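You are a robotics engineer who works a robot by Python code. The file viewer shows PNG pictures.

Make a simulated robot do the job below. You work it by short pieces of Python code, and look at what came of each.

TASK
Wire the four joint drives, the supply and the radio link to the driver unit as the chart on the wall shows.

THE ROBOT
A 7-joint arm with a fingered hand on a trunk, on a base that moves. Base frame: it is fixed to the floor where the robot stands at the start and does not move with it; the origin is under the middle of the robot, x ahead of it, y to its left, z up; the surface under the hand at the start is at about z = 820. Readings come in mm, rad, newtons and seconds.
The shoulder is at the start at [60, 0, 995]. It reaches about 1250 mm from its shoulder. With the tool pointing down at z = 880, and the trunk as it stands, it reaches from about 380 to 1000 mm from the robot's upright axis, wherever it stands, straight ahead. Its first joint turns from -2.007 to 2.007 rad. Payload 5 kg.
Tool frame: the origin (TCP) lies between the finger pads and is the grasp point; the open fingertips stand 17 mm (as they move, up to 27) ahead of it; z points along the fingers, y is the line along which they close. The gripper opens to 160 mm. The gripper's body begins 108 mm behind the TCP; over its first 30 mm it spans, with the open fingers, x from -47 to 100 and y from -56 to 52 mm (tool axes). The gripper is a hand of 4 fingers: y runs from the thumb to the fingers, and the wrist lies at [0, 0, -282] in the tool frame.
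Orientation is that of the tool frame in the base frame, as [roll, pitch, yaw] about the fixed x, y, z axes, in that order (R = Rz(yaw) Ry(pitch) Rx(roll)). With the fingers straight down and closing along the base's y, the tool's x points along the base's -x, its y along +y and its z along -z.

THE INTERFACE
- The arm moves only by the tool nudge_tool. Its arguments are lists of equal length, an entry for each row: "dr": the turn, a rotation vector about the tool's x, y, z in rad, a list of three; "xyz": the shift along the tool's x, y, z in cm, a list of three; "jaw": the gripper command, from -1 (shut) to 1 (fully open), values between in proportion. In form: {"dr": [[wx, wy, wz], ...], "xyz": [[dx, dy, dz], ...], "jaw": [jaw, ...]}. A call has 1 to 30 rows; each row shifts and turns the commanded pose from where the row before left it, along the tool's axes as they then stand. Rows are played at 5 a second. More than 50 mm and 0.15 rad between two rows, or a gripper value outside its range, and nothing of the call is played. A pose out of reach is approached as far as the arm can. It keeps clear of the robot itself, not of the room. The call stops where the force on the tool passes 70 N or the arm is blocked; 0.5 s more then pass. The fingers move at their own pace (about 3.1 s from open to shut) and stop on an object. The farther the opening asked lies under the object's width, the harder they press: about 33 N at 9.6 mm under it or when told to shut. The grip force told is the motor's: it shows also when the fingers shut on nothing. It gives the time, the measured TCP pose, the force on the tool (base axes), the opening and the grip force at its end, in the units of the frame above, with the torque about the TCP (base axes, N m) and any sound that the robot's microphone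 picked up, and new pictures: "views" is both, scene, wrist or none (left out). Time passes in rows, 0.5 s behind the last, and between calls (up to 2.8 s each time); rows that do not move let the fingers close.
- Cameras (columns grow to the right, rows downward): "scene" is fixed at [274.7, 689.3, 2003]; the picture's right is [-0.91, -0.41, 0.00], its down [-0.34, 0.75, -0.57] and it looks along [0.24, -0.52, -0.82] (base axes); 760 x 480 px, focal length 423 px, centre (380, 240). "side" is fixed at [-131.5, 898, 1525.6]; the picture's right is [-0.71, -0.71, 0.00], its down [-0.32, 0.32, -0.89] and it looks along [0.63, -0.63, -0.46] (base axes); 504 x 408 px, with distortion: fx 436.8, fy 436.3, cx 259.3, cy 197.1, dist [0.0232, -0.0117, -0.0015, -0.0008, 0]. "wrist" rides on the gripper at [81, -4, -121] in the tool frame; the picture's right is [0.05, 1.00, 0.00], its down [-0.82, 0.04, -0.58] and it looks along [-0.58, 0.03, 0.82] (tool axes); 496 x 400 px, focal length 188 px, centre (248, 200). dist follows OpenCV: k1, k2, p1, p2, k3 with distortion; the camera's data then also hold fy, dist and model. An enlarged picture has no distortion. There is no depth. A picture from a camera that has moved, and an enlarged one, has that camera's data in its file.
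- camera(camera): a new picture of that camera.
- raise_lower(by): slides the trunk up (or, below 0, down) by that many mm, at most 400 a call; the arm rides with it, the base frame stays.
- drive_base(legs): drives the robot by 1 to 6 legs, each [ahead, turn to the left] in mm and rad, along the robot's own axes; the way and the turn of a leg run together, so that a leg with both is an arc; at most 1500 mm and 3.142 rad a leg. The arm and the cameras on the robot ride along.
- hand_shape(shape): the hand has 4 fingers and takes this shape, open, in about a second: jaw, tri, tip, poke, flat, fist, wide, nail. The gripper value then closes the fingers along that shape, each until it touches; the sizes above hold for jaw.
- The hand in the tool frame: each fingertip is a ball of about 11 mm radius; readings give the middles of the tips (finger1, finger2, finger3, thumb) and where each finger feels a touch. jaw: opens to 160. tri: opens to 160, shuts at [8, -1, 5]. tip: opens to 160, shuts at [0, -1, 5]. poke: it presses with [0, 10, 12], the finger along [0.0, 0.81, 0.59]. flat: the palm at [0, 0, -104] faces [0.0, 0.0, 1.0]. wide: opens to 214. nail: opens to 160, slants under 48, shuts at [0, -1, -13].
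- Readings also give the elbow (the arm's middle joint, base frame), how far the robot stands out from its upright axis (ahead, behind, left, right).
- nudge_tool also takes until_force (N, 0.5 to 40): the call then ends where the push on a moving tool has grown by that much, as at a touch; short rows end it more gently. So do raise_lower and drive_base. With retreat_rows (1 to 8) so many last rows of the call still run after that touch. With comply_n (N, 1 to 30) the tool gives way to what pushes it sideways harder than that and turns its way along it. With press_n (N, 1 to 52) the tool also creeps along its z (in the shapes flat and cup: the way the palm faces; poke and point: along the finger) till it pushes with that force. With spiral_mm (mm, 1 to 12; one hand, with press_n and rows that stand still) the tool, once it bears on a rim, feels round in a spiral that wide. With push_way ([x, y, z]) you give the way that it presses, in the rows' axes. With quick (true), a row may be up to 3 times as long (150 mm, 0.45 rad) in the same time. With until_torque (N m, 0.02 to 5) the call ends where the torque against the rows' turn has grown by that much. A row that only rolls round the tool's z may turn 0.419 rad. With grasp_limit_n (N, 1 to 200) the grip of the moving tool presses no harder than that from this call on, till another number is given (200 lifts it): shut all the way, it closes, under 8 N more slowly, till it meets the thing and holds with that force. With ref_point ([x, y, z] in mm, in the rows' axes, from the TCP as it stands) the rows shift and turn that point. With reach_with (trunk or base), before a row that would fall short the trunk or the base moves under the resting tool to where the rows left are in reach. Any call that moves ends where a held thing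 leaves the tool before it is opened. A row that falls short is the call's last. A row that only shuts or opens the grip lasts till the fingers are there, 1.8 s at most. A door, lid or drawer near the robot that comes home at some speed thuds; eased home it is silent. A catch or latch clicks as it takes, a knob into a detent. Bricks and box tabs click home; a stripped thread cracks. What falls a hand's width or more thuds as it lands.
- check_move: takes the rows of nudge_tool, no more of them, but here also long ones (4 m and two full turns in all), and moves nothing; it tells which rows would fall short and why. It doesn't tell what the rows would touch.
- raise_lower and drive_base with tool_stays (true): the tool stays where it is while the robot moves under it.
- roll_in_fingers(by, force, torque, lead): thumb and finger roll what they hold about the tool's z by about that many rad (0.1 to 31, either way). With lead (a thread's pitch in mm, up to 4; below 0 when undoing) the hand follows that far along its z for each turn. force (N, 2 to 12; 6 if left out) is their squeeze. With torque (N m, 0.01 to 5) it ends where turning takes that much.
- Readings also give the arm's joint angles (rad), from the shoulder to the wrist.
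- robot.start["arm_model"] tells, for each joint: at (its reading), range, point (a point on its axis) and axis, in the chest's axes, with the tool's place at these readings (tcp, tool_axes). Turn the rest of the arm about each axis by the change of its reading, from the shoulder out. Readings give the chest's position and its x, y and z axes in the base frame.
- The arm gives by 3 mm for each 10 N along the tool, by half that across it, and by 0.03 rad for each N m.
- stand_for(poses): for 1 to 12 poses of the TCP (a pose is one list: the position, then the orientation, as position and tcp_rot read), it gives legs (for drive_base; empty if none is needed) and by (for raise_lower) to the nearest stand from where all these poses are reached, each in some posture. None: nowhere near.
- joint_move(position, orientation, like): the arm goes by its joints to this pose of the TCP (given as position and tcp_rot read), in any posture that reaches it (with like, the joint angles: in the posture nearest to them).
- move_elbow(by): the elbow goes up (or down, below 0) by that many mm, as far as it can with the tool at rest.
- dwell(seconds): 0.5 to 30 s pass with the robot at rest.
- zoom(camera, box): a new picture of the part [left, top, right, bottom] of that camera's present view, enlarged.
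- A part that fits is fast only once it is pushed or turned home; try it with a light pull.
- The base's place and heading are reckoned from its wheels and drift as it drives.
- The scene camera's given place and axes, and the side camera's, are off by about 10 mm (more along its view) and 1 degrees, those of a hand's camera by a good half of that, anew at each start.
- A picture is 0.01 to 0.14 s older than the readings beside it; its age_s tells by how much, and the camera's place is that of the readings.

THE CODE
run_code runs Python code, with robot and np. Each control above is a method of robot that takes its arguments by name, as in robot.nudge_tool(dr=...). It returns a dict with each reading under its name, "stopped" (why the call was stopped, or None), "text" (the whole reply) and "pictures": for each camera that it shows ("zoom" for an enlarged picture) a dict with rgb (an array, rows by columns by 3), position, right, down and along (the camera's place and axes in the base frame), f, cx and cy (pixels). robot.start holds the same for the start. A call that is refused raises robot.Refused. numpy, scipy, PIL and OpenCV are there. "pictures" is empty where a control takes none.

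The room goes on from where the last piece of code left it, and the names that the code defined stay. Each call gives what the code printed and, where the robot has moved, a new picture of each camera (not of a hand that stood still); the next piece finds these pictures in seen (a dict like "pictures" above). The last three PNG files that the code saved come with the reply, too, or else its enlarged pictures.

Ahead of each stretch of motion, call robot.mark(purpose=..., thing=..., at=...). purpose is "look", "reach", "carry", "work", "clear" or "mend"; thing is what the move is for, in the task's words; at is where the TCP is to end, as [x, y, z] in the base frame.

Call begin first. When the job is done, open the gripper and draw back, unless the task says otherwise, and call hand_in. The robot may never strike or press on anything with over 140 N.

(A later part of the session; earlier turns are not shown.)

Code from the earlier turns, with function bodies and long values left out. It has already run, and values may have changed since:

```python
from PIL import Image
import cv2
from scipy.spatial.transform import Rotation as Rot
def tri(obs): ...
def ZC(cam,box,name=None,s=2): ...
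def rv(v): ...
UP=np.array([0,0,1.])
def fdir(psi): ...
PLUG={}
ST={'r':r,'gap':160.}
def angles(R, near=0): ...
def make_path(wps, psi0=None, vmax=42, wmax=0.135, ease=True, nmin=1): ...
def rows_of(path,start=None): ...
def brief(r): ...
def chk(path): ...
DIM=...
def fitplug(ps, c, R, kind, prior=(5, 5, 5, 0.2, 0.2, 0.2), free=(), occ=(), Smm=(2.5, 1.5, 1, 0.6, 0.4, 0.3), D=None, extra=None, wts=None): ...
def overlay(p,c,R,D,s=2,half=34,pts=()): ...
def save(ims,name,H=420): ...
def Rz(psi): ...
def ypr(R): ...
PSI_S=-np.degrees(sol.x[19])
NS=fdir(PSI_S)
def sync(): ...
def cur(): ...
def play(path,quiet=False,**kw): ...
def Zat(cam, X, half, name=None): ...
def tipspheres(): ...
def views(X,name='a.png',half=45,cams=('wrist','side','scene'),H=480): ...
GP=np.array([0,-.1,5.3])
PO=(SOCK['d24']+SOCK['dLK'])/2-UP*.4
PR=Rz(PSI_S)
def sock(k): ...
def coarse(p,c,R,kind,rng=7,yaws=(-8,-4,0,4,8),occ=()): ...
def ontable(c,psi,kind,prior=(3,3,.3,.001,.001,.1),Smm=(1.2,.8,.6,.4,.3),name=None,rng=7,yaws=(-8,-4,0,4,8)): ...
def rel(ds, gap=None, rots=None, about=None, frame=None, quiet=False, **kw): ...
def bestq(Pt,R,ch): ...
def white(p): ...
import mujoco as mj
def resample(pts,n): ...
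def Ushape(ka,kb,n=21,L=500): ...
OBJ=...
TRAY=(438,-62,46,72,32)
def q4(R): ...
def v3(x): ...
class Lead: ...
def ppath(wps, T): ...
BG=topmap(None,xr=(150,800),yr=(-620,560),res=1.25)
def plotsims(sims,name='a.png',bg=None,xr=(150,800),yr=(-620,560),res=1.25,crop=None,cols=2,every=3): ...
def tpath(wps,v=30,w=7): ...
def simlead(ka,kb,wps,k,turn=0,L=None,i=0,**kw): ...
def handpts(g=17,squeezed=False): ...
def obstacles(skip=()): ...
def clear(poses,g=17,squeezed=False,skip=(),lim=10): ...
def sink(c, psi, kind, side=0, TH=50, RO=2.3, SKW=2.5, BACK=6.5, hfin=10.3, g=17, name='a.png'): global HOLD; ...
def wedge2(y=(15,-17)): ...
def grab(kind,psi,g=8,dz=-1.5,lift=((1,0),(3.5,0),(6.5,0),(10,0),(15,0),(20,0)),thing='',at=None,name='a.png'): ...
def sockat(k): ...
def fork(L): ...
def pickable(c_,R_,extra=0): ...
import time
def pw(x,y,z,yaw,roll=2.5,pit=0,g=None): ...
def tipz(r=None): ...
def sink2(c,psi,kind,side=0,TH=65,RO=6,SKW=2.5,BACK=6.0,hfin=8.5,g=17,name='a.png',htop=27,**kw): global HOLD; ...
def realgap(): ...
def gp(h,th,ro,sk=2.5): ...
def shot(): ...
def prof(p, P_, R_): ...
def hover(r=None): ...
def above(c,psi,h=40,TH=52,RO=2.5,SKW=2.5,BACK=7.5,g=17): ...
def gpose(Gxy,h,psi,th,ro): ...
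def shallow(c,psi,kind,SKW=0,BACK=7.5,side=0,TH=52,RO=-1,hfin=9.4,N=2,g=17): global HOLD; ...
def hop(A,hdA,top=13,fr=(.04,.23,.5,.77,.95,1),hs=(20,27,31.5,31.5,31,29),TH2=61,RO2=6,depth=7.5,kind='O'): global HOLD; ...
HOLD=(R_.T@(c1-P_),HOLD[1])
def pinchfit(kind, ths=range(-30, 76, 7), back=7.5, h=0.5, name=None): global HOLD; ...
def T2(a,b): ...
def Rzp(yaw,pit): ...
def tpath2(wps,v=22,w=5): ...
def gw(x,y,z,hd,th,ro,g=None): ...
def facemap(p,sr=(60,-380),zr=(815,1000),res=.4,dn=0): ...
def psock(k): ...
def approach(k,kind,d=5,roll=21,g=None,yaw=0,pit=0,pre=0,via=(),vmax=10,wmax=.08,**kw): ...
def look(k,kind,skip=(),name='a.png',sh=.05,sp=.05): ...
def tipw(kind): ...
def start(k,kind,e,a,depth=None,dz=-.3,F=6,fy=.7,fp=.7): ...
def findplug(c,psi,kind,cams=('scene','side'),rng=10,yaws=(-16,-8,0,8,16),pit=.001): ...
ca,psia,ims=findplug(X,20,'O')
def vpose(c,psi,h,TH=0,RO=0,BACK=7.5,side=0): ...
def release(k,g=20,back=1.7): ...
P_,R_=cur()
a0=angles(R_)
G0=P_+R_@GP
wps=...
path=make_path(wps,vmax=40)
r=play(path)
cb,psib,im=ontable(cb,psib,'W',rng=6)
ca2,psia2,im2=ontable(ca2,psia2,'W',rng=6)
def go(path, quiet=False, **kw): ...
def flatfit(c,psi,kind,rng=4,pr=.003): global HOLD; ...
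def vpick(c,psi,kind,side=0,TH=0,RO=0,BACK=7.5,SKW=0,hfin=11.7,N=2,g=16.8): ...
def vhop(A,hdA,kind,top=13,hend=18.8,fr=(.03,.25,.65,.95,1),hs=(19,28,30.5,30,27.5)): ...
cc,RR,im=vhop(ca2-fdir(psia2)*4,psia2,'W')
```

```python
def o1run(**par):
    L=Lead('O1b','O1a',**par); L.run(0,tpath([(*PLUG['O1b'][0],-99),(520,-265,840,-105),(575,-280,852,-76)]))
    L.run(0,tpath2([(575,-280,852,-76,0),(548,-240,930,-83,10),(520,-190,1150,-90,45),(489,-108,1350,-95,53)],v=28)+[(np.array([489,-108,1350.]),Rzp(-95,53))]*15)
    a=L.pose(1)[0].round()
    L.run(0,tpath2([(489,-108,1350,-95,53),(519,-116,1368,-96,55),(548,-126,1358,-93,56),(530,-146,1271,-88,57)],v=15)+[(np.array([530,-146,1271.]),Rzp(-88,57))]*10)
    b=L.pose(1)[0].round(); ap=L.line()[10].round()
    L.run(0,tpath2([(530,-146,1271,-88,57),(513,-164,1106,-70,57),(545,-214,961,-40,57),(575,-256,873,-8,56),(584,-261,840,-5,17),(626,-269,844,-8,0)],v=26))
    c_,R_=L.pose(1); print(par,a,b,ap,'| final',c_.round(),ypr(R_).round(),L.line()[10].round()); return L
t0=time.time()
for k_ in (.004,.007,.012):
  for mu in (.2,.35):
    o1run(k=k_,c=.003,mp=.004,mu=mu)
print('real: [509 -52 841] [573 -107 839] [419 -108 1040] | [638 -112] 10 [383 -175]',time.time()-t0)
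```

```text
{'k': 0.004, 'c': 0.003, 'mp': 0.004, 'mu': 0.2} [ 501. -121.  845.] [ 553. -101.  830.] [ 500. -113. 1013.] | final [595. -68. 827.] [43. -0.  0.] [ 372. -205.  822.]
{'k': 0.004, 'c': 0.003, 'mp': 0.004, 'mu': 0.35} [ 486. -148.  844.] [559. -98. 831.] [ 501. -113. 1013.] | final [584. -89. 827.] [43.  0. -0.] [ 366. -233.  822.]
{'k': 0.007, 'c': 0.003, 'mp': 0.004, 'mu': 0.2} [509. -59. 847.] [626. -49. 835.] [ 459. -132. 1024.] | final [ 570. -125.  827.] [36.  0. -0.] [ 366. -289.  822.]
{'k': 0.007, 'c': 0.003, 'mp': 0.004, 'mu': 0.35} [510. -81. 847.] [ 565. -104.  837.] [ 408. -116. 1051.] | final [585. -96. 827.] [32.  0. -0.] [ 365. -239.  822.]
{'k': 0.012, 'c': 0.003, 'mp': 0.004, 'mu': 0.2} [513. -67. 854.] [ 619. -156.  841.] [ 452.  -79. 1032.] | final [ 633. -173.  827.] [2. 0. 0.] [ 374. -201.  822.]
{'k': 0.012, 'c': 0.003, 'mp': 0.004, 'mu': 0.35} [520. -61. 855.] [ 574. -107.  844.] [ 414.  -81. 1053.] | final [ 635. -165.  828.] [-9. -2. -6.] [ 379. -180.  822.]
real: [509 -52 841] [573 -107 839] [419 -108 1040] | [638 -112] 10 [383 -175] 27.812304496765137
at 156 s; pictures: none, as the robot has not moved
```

```python
PAR=dict(k=.0095,c=.003,mp=.004,mu=.3)
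def minrot(a,b):
    a=a/np.linalg.norm(a); b=b/np.linalg.norm(b); w=np.cross(a,b); s=np.linalg.norm(w)
    return np.eye(3) if s<1e-9 else rv(w/s*np.arctan2(s,a@b))
class World:
    def __init__(s,leads,k=.0095,c=.003,mp=.004,mu=.3,lam=.015,arm=2e-6,n=21):
        s.n=n; s.leads=leads; s.X={}; bodies=''; eq=''; s.eq={}
        for li,nm in enumerate(leads):
            ka,kb=nm+'a',nm+'b'; X=Ushape(ka,kb,n)/1000; s.X[nm]=X; l=np.linalg.norm(X[1]-X[0])
            def plug(pn,c_,psi,o): return f'<site name="{pn}" pos="{v3(c_/1000-o)}" quat="{v3(q4(Rz(psi)))}"/><geom type="box" size=".013 .0065 .0065" pos="{v3(c_/1000-o)}" quat="{v3(q4(Rz(psi)))}" mass="{mp}"/><geom type="capsule" size=".002" fromto="{v3((c_+fdir(psi)*23)/1000-o)} {v3((c_-fdir(psi)*18)/1000-o)}" mass=".0002"/>'
            b=f'<body name="{nm}A" pos="{v3(X[0])}"><freejoint name="{nm}j"/>'+plug(ka,*PLUG[ka],X[0])
            for i in range(n-1): b+=f'<body name="{nm}s{i}" pos="{v3(X[i]-X[max(i-1,0)])}"><joint type="ball" stiffness="{k}" damping="{c}" armature="{arm}"/><geom type="capsule" size=".0024" fromto="0 0 0 {v3(X[i+1]-X[i])}" mass="{lam*l}"/>'
            b+=f'<body name="{nm}s{n-1}" pos="{v3(X[-1]-X[-2])}"><joint type="ball" stiffness="{k}" damping="{c}" armature="{arm}"/>'+plug(kb,*PLUG[kb],X[-1])+'</body>'*(n+1)
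            for pn in (ka,kb):
                b+=f'<body name="m{pn}" mocap="true"><site name="m{pn}"/></body>'; s.eq[pn]=len(s.eq); eq+=f'<weld site1="m{pn}" site2="{pn}" active="false" solref="0.005 1" torquescale="1"/>'
            bodies+=b
        env=f'<geom name="table" type="box" size=".33 .9 .02" pos="{v3(np.array([617,284,800.2])/1000)}" quat="{v3(q4(PR))}"/>'
        env+=f'<geom name="panel" type="box" size=".06 .32 .085" pos="{v3((PO+NS*60+UP*58)/1000)}" quat="{v3(q4(PR))}"/>'
        env+=f'<geom name="tray" type="box" size="{TRAY[2]/1e3} {TRAY[3]/1e3} {TRAY[4]/2e3}" pos="{TRAY[0]/1e3} {TRAY[1]/1e3} {.8202+TRAY[4]/2e3}" quat="{v3(q4(PR))}"/>'
        for nm,(x,y,r_,h) in OBJ.items(): env+=f'<geom name="{nm}" type="cylinder" size="{r_/1e3} {h/2e3}" pos="{x/1e3} {y/1e3} {.8202+h/2e3}"/>'
        xml=f'<mujoco><option timestep="0.002" integrator="implicitfast" jacobian="sparse"/><default><geom friction="{mu}" solref="0.005 1" solimp=".95 .99 .001"/></default><worldbody>{env}{bodies}</worldbody><equality>{eq}</equality></mujoco>'
        s.m=mj.MjModel.from_xml_string(xml); s.d=mj.MjData(s.m); mj.mj_forward(s.m,s.d); s.hits={}; s.log=[]
        s.named={i:s.m.geom(i).name for i in range(s.m.ngeom) if s.m.geom(i).name not in ('','table','panel')}
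    def pose(s,p): return s.d.site(p).xpos*1000,s.d.site(p).xmat.reshape(3,3).copy()
    def line(s,nm): return np.array([s.d.body(f'{nm}s{i}').xpos for i in range(s.n)])*1000
    def put(s,nm,Ra,pts,Rb):
        # pts: boot of a ... boot of b
        X=s.X[nm]; T=resample(pts,s.n); a=s.m.joint(nm+'j').qposadr[0]; R=Ra@Rz(PLUG[nm+'a'][1]).T; s.d.qpos[a:a+3]=T[0]/1000; s.d.qpos[a+3:a+7]=q4(R); a+=7; Rs=[R]
        for i in range(s.n-1): R=minrot(R@(X[i+1]-X[i]),T[i+1]-T[i])@R; Rs.append(R)
        Rs.append(Rb@Rz(PLUG[nm+'b'][1]).T)
        for i in range(s.n): s.d.qpos[a+4*i:a+4*i+4]=q4(Rs[i].T@Rs[i+1])
        mj.mj_forward(s.m,s.d)
    def fix(s,p,c_=None,R=None):
        if c_ is None: c_,R=s.pose(p)
        i=s.eq[p]; s.d.eq_active[i]=1; s.d.mocap_pos[i]=np.array(c_)/1000; s.d.mocap_quat[i]=q4(R)
    def free(s,p): s.d.eq_active[s.eq[p]]=0
    def step(s,N):
        for j in range(N//10):
            mj.mj_step(s.m,s.d,10)
    def run(s,p,poses,dt=.2):
        i=s.eq[p]; s.d.eq_active[i]=1; c0,R0=s.pose(p); N=int(round(dt/.002))
        for c1,R1 in poses:
            w=Rot.from_matrix(R0.T@R1).as_rotvec(); qs=(Rot.from_matrix(R0)*Rot.from_rotvec(np.outer(np.arange(1,N+1)/N,w))).as_quat()[:,[3,0,1,2]]
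            for j in range(N):
                s.d.mocap_pos[i]=(c0+(c1-c0)*(j+1)/N)/1000; s.d.mocap_quat[i]=qs[j]; mj.mj_step(s.m,s.d)
                if j%20==0:
                    g=s.d.contact.geom
                    for ci in np.nonzero(np.isin(g,list(s.named)).any(1))[0]:
                        nm=s.named.get(g[ci,0]) or s.named.get(g[ci,1]); f=np.zeros(6); mj.mj_contactForce(s.m,s.d,int(ci),f); F=s.d.contact.frame[ci].reshape(3,3).T@f[:3]; s.hits[nm]=s.hits.get(nm,0)+np.linalg.norm(F[:2])*.04
            c0,R0=c1,R1; s.log.append([s.line(nm) for nm in s.leads])
    def report(s,ps,t=''):
        print(t,' | '.join('%s %s %s'%(p,s.pose(p)[0].round().astype(int),ypr(s.pose(p)[1]).round().astype(int)) for p in ps),{a:round(float(b),3) for a,b in s.hits.items()})
COL={'W':(255,255,255),'O':(255,200,0),'R':(255,60,60),'B':(60,120,255)}
def plotw(sims,name='a.png',crop=(200,-520),cols=3,xr=(150,800),yr=(-620,560),res=1.25,every=2):
    ims=[]; px=lambda X: np.stack([(yr[1]-X[...,1])/res,(xr[1]-X[...,0])/res],-1).astype(np.int32)
    for W,title in sims:
        im=(BG*.55).astype(np.uint8)
        for XX in W.log[::every]:
          for X in XX:
            for a_,b_ in zip(X[:-1],X[1:]):
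                if a_[2]<836: cv2.line(im,tuple(px(a_)),tuple(px(b_)),(70,110,70),1,cv2.LINE_AA)
        segs=[(a_[2]+b_[2],a_,b_,nm) for nm in W.leads for X in [W.line(nm)] for a_,b_ in zip(X[:-1],X[1:])]
        for z,a_,b_,nm in sorted(segs,key=lambda t:t[0]): cv2.line(im,tuple(px(a_)),tuple(px(b_)),COL[nm[0]],2 if z<1720 else 4,cv2.LINE_AA)
        for p in W.eq:
            c_,R_=W.pose(p); cv2.arrowedLine(im,tuple(px(c_-R_[:,0]*20)),tuple(px(c_+R_[:,0]*25)),(0,255,255) if W.d.eq_active[W.eq[p]] else (255,0,255),2,cv2.LINE_AA,0,.3)
        im=im[:,max(0,int((yr[1]-crop[0])/res)):int((yr[1]-crop[1])/res)].copy(); cv2.putText(im,title,(5,im.shape[0]-8),0,.55,(255,255,255),2); ims.append(im)
    while len(ims)%cols: ims.append(ims[0]*0)
    Image.fromarray(np.vstack([np.hstack(ims[i:i+cols]) for i in range(0,len(ims),cols)])).save(name)
def boot(c_,psi): return np.array(c_)-fdir(psi)*22.8
def inS(k): return sock(k)-NS*13,Rz(PSI_S)
t0=time.time(); W0=World(['W2','O1'])
W0.put('O1',Rz(10),[boot(ca,10)+UP*1,(560,-125,830),(500,-135,830),(440,-145,830),(395,-155,830),(383,-178,830),(402,-203,830),(450,-225,831),(510,-250,836),(560,-260,842),boot(*[inS('dMD')[0],PSI_S])],Rz(PSI_S))
W0.fix('O1b',*inS('dMD')); W0.step(500)
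W0.run('W2b',tpath2([(*PLUG['W2b'][0],-160,0),(322,-228,843,-160,0),(329,-247,840,-160,0)],v=12)); W0.report(['O1a','W2a']); print(time.time()-t0)
plotw([(W0,'now')],cols=1)
```

```text
O1a [ 612 -136  827] [33  0  0] | W2a [ 328 -247  827] [-160    0    0] {'gearK': 0.01}
1.7975561618804932
at 156 s; pictures: a.png
```

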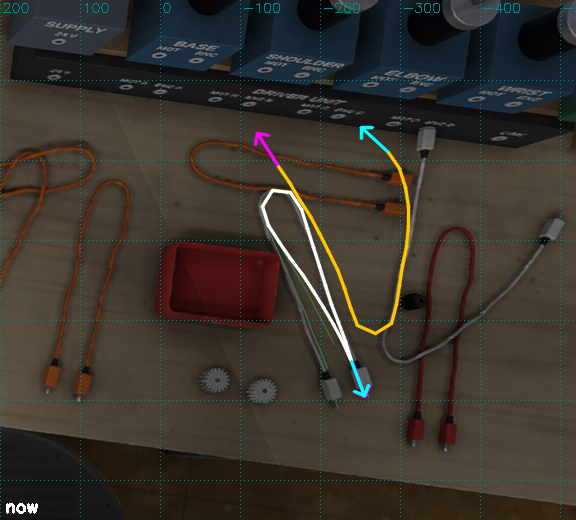

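```python
def mkworld(leads,**kw):
    W=World(leads,**kw); m=W.m
    for i in range(m.ngeom):
        pin=m.geom_type[i]==mj.mjtGeom.mjGEOM_CAPSULE and abs(m.geom_size[i,0]-.002)<1e-6
        v=2 if m.geom(i).name=='panel' else (1 if pin else 3); m.geom_contype[i]=v; m.geom_conaffinity[i]=v
    m.body_contype[:]=3; m.body_conaffinity[:]=3
    return W
def w2start(**kw):
    W0=mkworld(['W2','O1'],**kw)
    W0.put('O1',Rz(10),[boot(ca,10)+UP*1,(560,-125,830),(500,-135,830),(440,-145,830),(395,-155,830),(383,-178,830),(402,-203,830),(450,-225,831),(510,-250,836),(560,-260,842),boot(*[inS('dMD')[0],PSI_S])],Rz(PSI_S))
    W0.fix('O1b',*inS('dMD')); W0.step(500)
    W0.run('W2b',tpath2([(*PLUG['W2b'][0],-160,0),(322,-228,843,-160,0),(329,-247,840,-160,0)],v=12)); W0.hits={}; return W0
W0=w2start(); W0.report(['O1a','W2a'])
st0=(329,-247,840,-160,0); S=sock('dEC'); end=[(*(S-NS*68-UP*5),-8,17),(*(S-NS*13),-8,0)]
V={'a':[st0,(345,-240,1000,-150,35),(400,-180,1200,-120,55),(470,-90,1365,-95,55),(500,-50,1355,-90,55),(485,-70,1265,-85,55),(480,-110,1100,-65,55),(530,-170,930,-25,45)],
   'b':[st0,(345,-240,1000,-150,35),(400,-180,1200,-120,55),(470,-70,1365,-90,55),(490,-30,1355,-80,55),(480,-50,1265,-70,55),(480,-110,1100,-50,55),(530,-170,930,-20,45)],
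   'c':[st0,(345,-240,1000,-150,35),(420,-190,1200,-120,55),(500,-90,1365,-90,55),(520,-50,1355,-75,55),(490,-75,1265,-65,55),(460,-130,1100,-45,55),(520,-180,930,-20,45)]}
sims=[]; mids=[]
for k,w in V.items():
    W=fork(W0); W.run('W2b',tpath2(w[:4],v=28,w=6)); W.report(['O1a','W2a'],k+' top'); mids.append((fork(W),k+' top')); mids[-1][0].log=list(W.log); W.log=[]
    W.run('W2b',tpath2(w[3:6],v=16)+tpath2(w[5:]+end[:1],v=26)+tpath2(end,v=10)); W.report(['O1a','W2a'],k); sims.append((W,k))
plotw(mids+sims)
```

```text
O1a [ 635 -115  827] [14  1  0] | W2a [ 328 -247  827] [-160    0    0] {}
a top O1a [ 641 -116  827] [14  0  0] | W2a [ 448 -136  872] [-110   72 -124] {}
a O1a [ 641 -116  827] [13  0  0] | W2a [578  60 829] [49 13  0] {'tray': 0.138}
b top O1a [ 641 -115  827] [14  0  0] | W2a [ 458 -132  874] [-102   70 -124] {'tray': 0.012}
b O1a [ 641 -116  827] [14  0  0] | W2a [538  69 831] [52 21  1] {'tray': 0.128}
c top O1a [ 641 -116  827] [13  0  0] | W2a [ 515 -131  871] [ -87   75 -108] {}
c O1a [ 642 -116  827] [13  0  0] | W2a [539 -65 831] [44 22  0] {'tray': 0.088}
at 156 s; pictures: a.png
```

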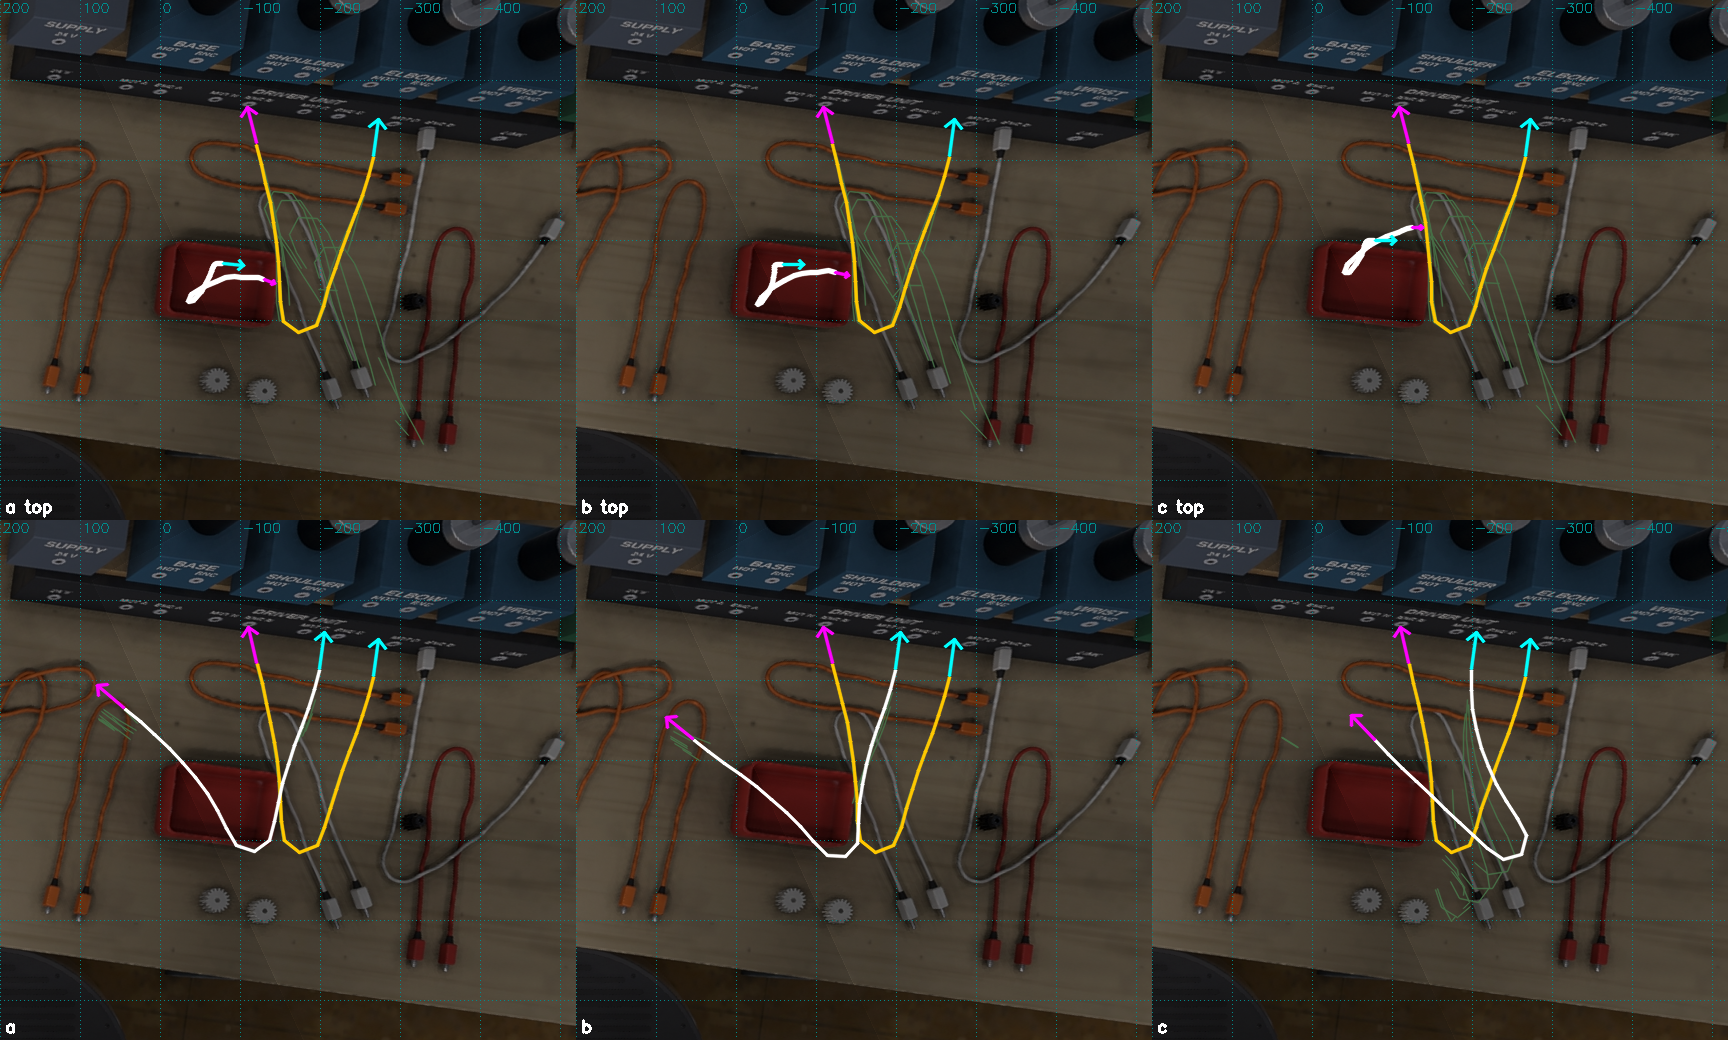

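```python
ups={'u1':[st0,(365,-235,930,-155,25),(420,-205,1080,-140,50),(470,-150,1250,-110,55),(500,-90,1368,-92,55)],
     'u2':[st0,(350,-240,930,-150,25),(400,-205,1060,-125,50),(460,-150,1230,-105,55),(500,-90,1368,-92,55)],
     'u3':[st0,(380,-232,920,-155,25),(450,-200,1050,-135,50),(500,-150,1230,-110,55),(505,-90,1368,-92,55)]}
tops={}; mids=[]
for k,w in ups.items():
    W=fork(W0); W.run('W2b',tpath2(w,v=28,w=6)); W.report(['O1a','W2a'],k); tops[k]=W; mids.append((W,k))
sims=[]
dn={'d1':[(515,-65,1358,-88,55),(495,-85,1265,-80,55),(480,-120,1100,-58,55),(530,-172,930,-22,45)],
    'd2':[(510,-70,1358,-88,55),(485,-85,1265,-82,55),(465,-115,1100,-62,55),(520,-170,930,-25,45)],
    'd3':[(520,-80,1358,-85,55),(500,-90,1265,-75,55),(490,-120,1100,-52,55),(535,-175,930,-20,45)]}
for k,w in dn.items():
    W=fork(tops['u1']); W.run('W2b',tpath2([ups['u1'][-1]]+w[:2],v=16)+tpath2(w[1:]+end[:1],v=26)+tpath2(end,v=10)); W.report(['O1a','W2a'],k); sims.append((W,k))
plotw(mids+sims)
```

```text
u1 O1a [ 645 -116  827] [14  0  0] | W2a [ 513 -130  875] [ -91   75 -100] {'tray': 0.007}
u2 O1a [ 645 -115  827] [15  0  0] | W2a [ 516 -127  874] [-88  76 -96] {'tray': 0.014}
u3 O1a [ 645 -108  829] [11  5 17] | W2a [ 568 -111  875] [-51  77 -69] {'tray': 0.047}
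d1 O1a [ 645 -116  827] [14  0  0] | W2a [565  33 831] [50 15  8] {'tray': 0.112}
d2 O1a [ 645 -116  827] [14  0  0] | W2a [565  31 831] [49 15 12] {'tray': 0.102}
d3 O1a [ 645 -116  827] [14  0  0] | W2a [542 -54 831] [46 21  0] {'tray': 0.083}
at 156 s; pictures: a.png
```

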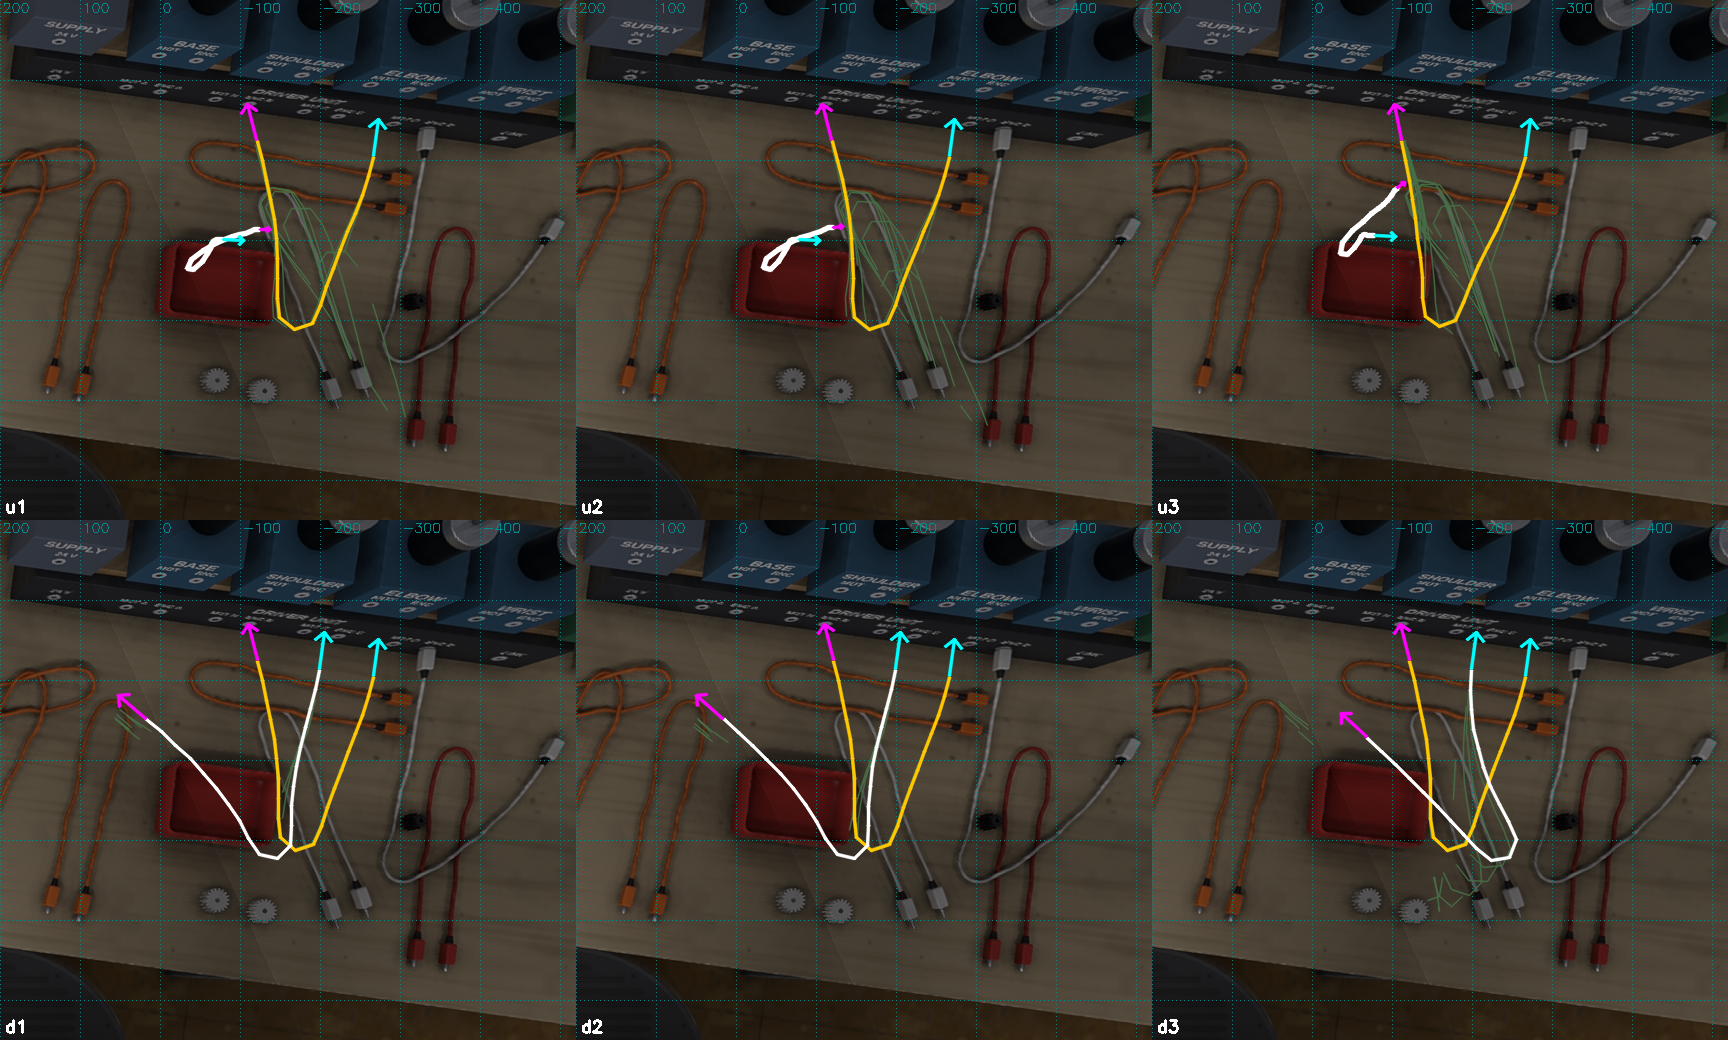

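```python
robot.mark(purpose='carry',thing='white lead, plug for driver ENC C',at=sockat('dEC'))
def mpath(wps,g,**kw):
    path=make_path(wps,**kw); return [(p_,r_,g) for p_,r_,_ in path]
wps=[gw(368,-233,926,-155,25,0),gw(424,-202,1075,-140,50,1),gw(472,-146,1244,-110,56,2),gw(500,-86,1362,-92,58,3)]
path=[(*ST['cmd'],0)]*2+mpath(wps,0,vmax=28,wmax=.11)
print(len(path),clear(path,g=8,squeezed=True,skip=('table','W2a','W2b'),lim=10)); chk(path)
r=go(path,grasp_limit_n=8)
ps2=ZC('side',[270,130,420,260]); pc=ZC('scene',[340,170,480,285]); save([ps2['rgb'],pc['rgb']],'b.png',520)
```

```text
25 {'gear2/f3': 4.4}
25 rows; every row is in reach
fingertips at the last pose, as now bent (base frame): [[382.0, -87.0, 1402.0], [482.0, -86.0, 1364.0], [381.0, -55.0, 1351.0], [514.0, -86.0, 1364.0]]
t 161.7 P [ 503.8  -80.6 1366.6] ang [-92.2  58.1   3.3] F [0.1, 0.8, -0.5] T [-0.02, -0.02, 0.03] gap 9.1 grip 7.9 stop None
    fingertips: [[29.5, 95.2, 4.2], [-0.1, 13.7, 5.8], [-30.0, 93.8, 4.6], [0.8, -16.0, 2.7]]
    touch: [-, [-0.2, 6.0, 4.1], -, [-0.1, -7.1, 3.6]]
    joint angles: [0.328, 0.176, 0.719, 2.149, 2.183, -1.571, 0.799]
    elbow: [181.5, -10.5, 1782.3]
    joints allow a turn about the tool's z of: [2.094, -4.014]
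    off aim [2.64 1.54 0.73] [-0.24  0.33 -0.37]
at 162 s; pictures: scene, wrist, side, b.png
```

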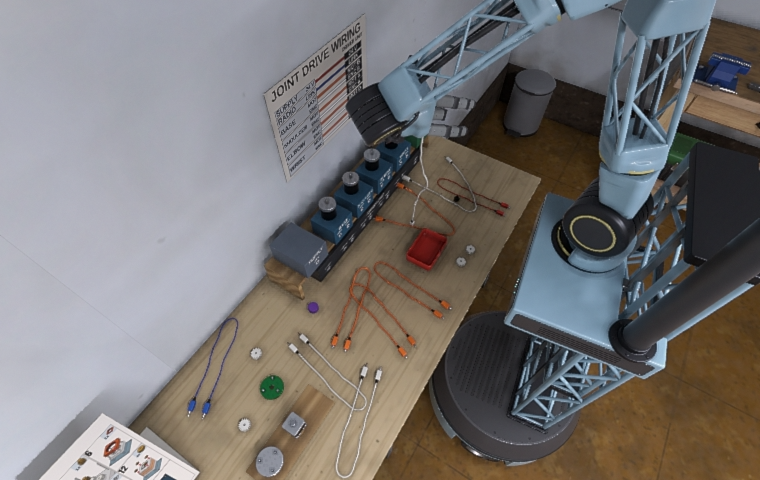

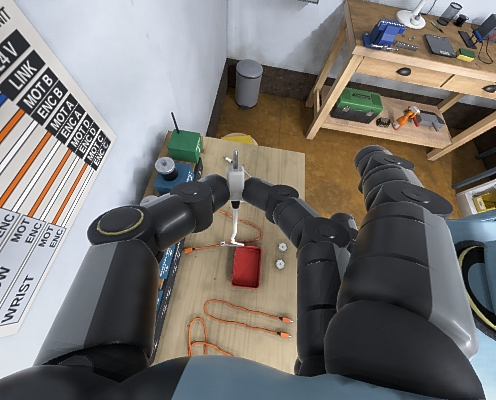

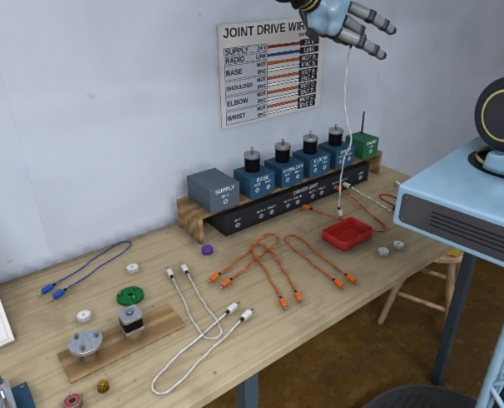

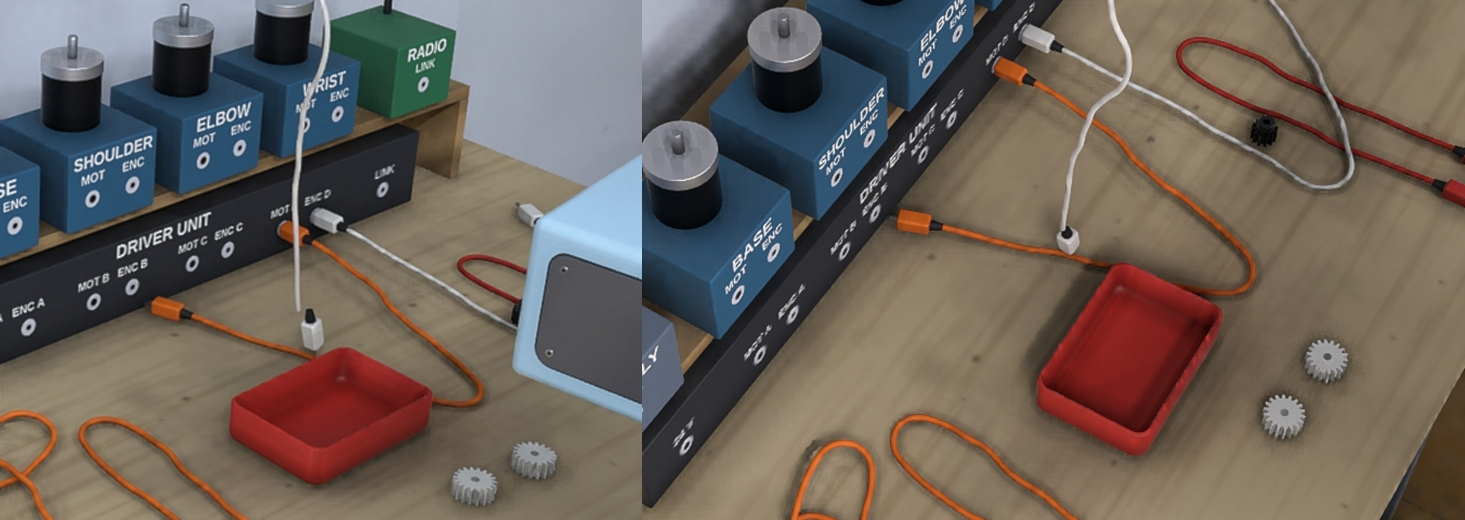

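```python
def T3(a,b,H=520):
    s1=ps2['rgb'].shape[0]/H; s2=pc['rgb'].shape[0]/H; w1=ps2['rgb'].shape[1]/s1
    return tri([(ps2,a[0]*s1,a[1]*s1),(pc,(b[0]-w1)*s2,b[1]*s2)])[0].round()
print(T3((313,335),(1068,243)))
path=mpath([gw(522,-62,1352,-88,59,3),gw(500,-80,1260,-80,61,3)],0,vmax=16,wmax=.07)
r=go(path)
ps2=ZC('side',[270,130,420,260]); pc=ZC('scene',[340,170,480,285]); save([ps2['rgb'],pc['rgb']],'b.png',520)
```

```text
[ 518. -139.  838.]
t 165.7 P [ 500.2  -74.5 1262.9] ang [-80.1  60.8   3.1] F [0.3, -0.1, 0.4] T [0.02, 0.0, 0.01] gap 9.1 grip 7.7 stop None
    fingertips: [[29.5, 95.2, 4.2], [-0.1, 13.7, 5.8], [-30.0, 93.8, 4.6], [0.8, -16.0, 2.7]]
    touch: [-, [-0.1, 6.4, 4.1], -, [0.4, -6.6, 4.0]]
    joint angles: [0.264, 0.314, 0.731, 2.349, 1.965, -1.45, 1.037]
    elbow: [244.4, -21.2, 1759.8]
    joints allow a turn about the tool's z of: [1.92, -4.189]
    off aim [1.3  0.09 0.87] [ 0.04  0.23 -0.31]
at 166 s; pictures: scene, wrist, side, b.png
```

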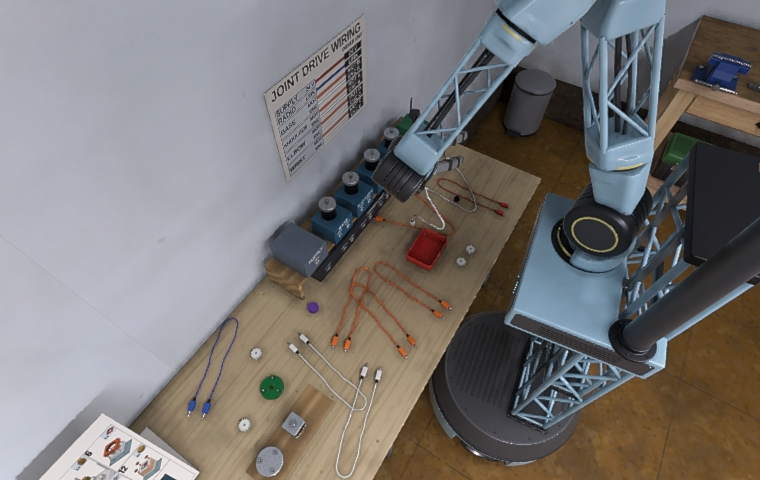

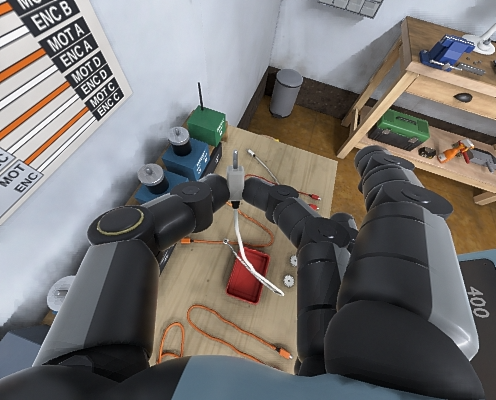

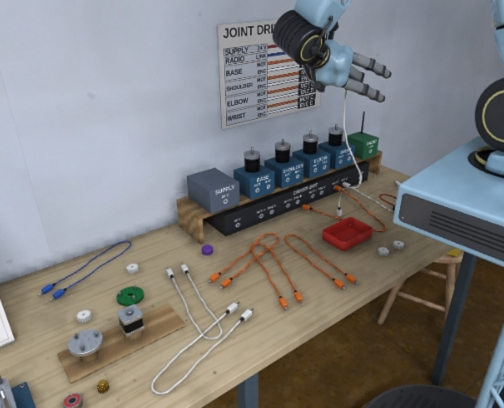

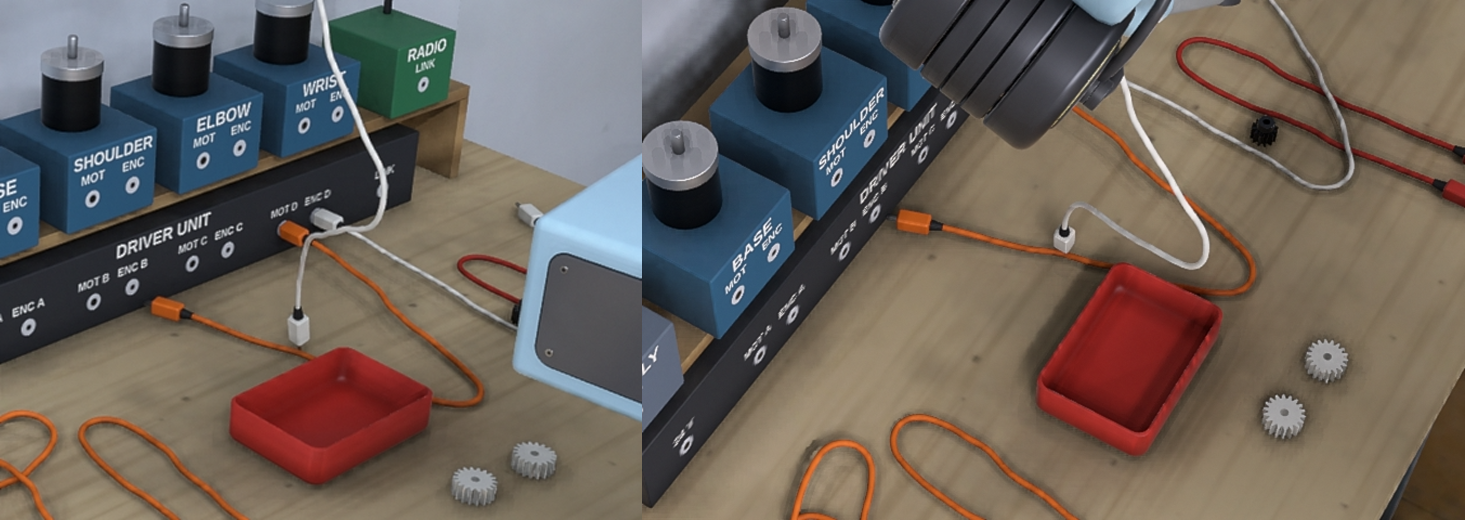

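```python
print(T3((298,331),(1064,242)),T3((308,238),(1075,207)),T3((383,200),(1200,262)))
views(np.array([522,-130,840.]),'a.png',half=45,H=520)
```

```text
[ 523. -130.  845.] [502. -93. 946.] [ 396.  -14. 1040.]
at 166 s; pictures: a.png
```

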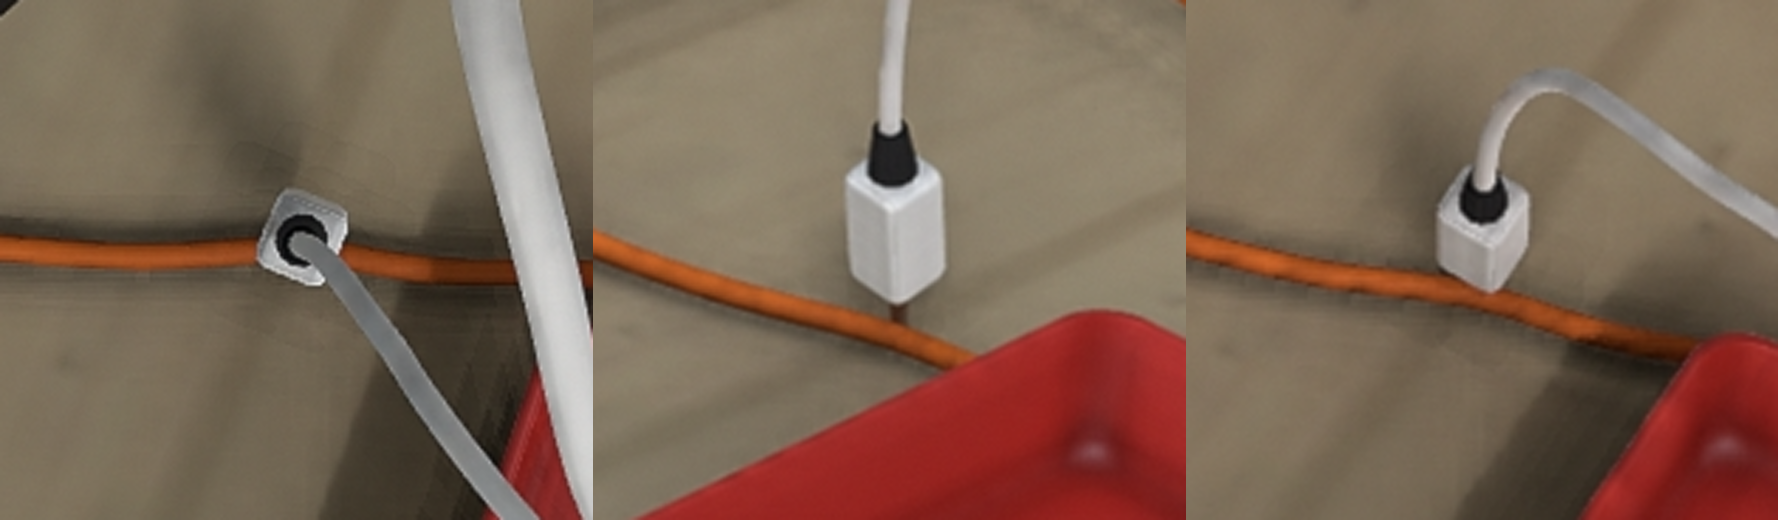

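```python
robot.mark(purpose='mend',thing='white lead: free its hanging plug from the orange cord',at=[522,-40,1398])
path=mpath([gw(518,-85,1350,-76,60,3),gw(524,-72,1394,-66,59,3),gw(526,-38,1396,-55,58,3)],0,vmax=20,wmax=.07)
path+=[path[-1]]*2; chk(path)
r=go(path)
ps2=ZC('side',[270,130,420,260]); pc=ZC('scene',[340,170,480,285]); save([ps2['rgb'],pc['rgb']],'b.png',520)
```

```text
14 rows; every row is in reach
fingertips at the last pose, as now bent (base frame): [[458.0, -104.0, 1427.0], [514.0, -46.0, 1396.0], [438.0, -79.0, 1376.0], [537.0, -27.0, 1396.0]]
t 168.7 P [ 525.2  -34.1 1399.7] ang [-54.8  58.1   3.3] F [-0.6, -0.1, 0.7] T [-0.02, -0.01, -0.01] gap 9.1 grip 7.9 stop None
    mean force: [0.08, 0.34, -0.39]
    fingertips: [[29.5, 95.2, 4.2], [-0.1, 13.7, 5.8], [-30.0, 93.8, 4.6], [0.8, -16.0, 2.7]]
    touch: [-, [0.0, 6.2, 4.4], -, [0.3, -6.6, 4.2]]
    joint angles: [0.354, -0.171, 0.745, 2.349, 2.046, -1.038, 0.408]
    elbow: [20.4, 44.5, 1794.4]
    joints allow a turn about the tool's z of: [0.524, -3.316]
    off aim [1.87 1.16 0.65] [-0.24  0.2   0.13]
at 169 s; pictures: scene, wrist, side, b.png
```

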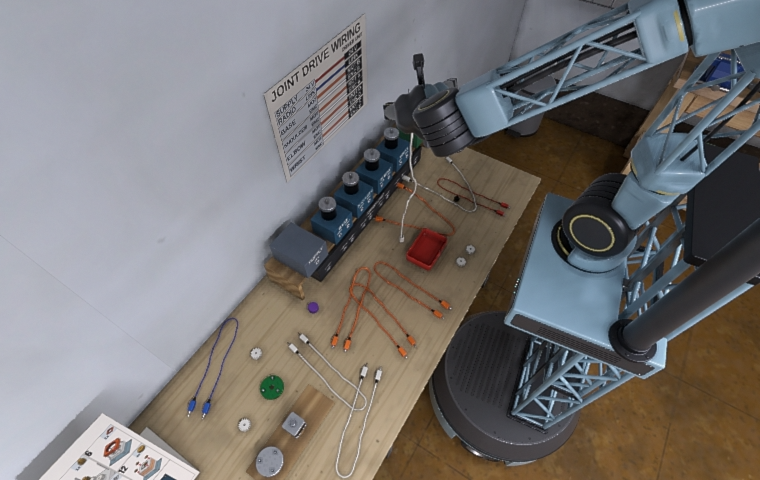

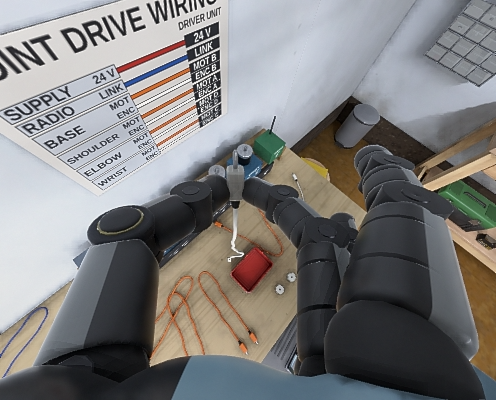

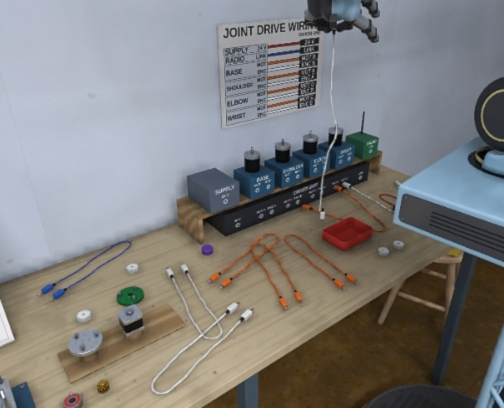

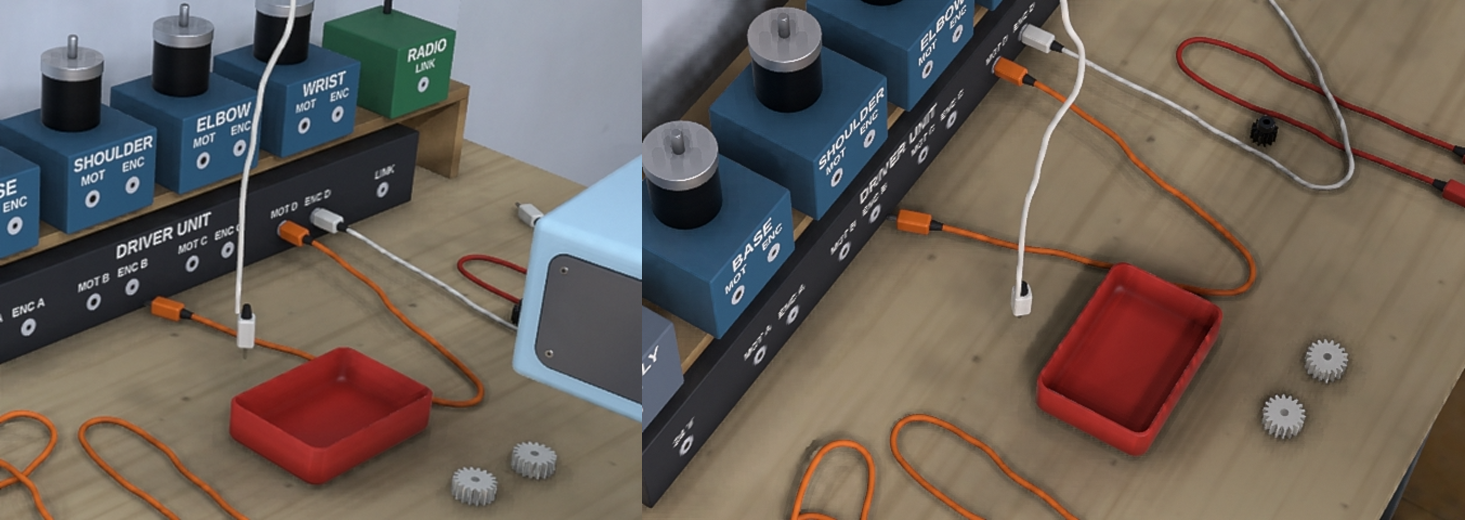

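```python
print(T3((246,333),(1021,304)),T3((292,22),(1080,70)))
import os; print(os.cpu_count())
def both(**par):
    W=mkworld(['W2'],**par); W.run('W2b',tpath2([(*PLUG['W2b'][0],-160,0),(322,-228,843,-160,0),(329,-247,840,-160,0)],v=12))
    W.run('W2b',tpath2([(329,-247,840,-160,0),(362,-236,929,-155,25),(420,-205,1080,-140,50),(470,-150,1250,-110,56),(500,-90,1368,-92,58)],v=28,w=6)); W.step(700); a=W.pose('W2a')[0].round()
    W.run('W2b',tpath2([(500,-90,1368,-92,58),(526,-42,1402,-55,58)],v=12)); W.step(700); W.log=[]
    print(par,a,W.pose('W2a')[0].round(),W.line('W2')[10].round()); return W
Ws={}
for k_,mp_ in ((.0095,.004),(.0095,.012),(.005,.006),(.005,.012),(.003,.006)):
    Ws[k_,mp_]=both(k=k_,mp=mp_,c=.002)
```

```text
[520. -48. 876.] [ 502.  -54. 1126.]
2
{'k': 0.0095, 'mp': 0.004, 'c': 0.002} [547. -61. 865.] [511.  11. 898.] [ 459.  -41. 1150.]
{'k': 0.0095, 'mp': 0.012, 'c': 0.002} [ 503. -135.  851.] [526. -21. 881.] [ 486.  -44. 1142.]
{'k': 0.005, 'mp': 0.006, 'c': 0.002} [ 511. -119.  847.] [524.   1. 879.] [ 489.  -33. 1141.]
{'k': 0.005, 'mp': 0.012, 'c': 0.002} [538. -75. 845.] [515. -22. 873.] [ 495.  -38. 1139.]
{'k': 0.003, 'mp': 0.006, 'c': 0.002} [541. -66. 845.] [513. -26. 873.] [ 495.  -39. 1139.]
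at 169 s; pictures: none, as the robot has not moved
```

```python
t_=(526,-42,1402,-55,58)
dn={'p':[t_,(520,-55,1350,-53,58),(495,-85,1260,-48,58),(480,-125,1100,-38,58),(530,-172,930,-18,50)],
    'q':[t_,(535,-50,1365,-58,58),(515,-70,1265,-62,58),(490,-115,1100,-52,58),(530,-172,930,-22,50)],
    'r':[t_,(540,-55,1365,-55,58),(530,-75,1265,-52,58),(515,-120,1100,-40,58),(540,-175,930,-18,50)]}
sims=[]
for key in ((.0095,.012),(.005,.012),(.003,.006)):
  for k,w in dn.items():
    W=fork(Ws[key]); W.run('W2b',tpath2(w[:3],v=16)+tpath2(w[2:]+end[:1],v=26)+tpath2(end,v=10)); W.report(['W2a'],k+str(key)); sims.append((W,k+str(key)))
plotw(sims,crop=(150,-400))
```

```text
p(0.0095, 0.012) W2a [520 -57 827] [66  0  0] {'tray': 0.139}
q(0.0095, 0.012) W2a [524 -52 827] [66  0  0] {'tray': 0.124}
r(0.0095, 0.012) W2a [522 -71 827] [58  0  0] {'tray': 0.052, 'gearK': 0.001}
p(0.005, 0.012) W2a [496 -50 827] [ 80   0 -90] {'tray': 0.084}
q(0.005, 0.012) W2a [528 -55 827] [65  0  0] {'tray': 0.044}
r(0.005, 0.012) W2a [533 -66 827] [56  0  0] {'tray': 0.016}
p(0.003, 0.006) W2a [513 -57 827] [71  0  0] {'tray': 0.035}
q(0.003, 0.006) W2a [531 -49 827] [66  0  0] {'tray': 0.037}
r(0.003, 0.006) W2a [539 -71 827] [50  0  0] {'tray': 0.004}
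at 169 s; pictures: a.png
```

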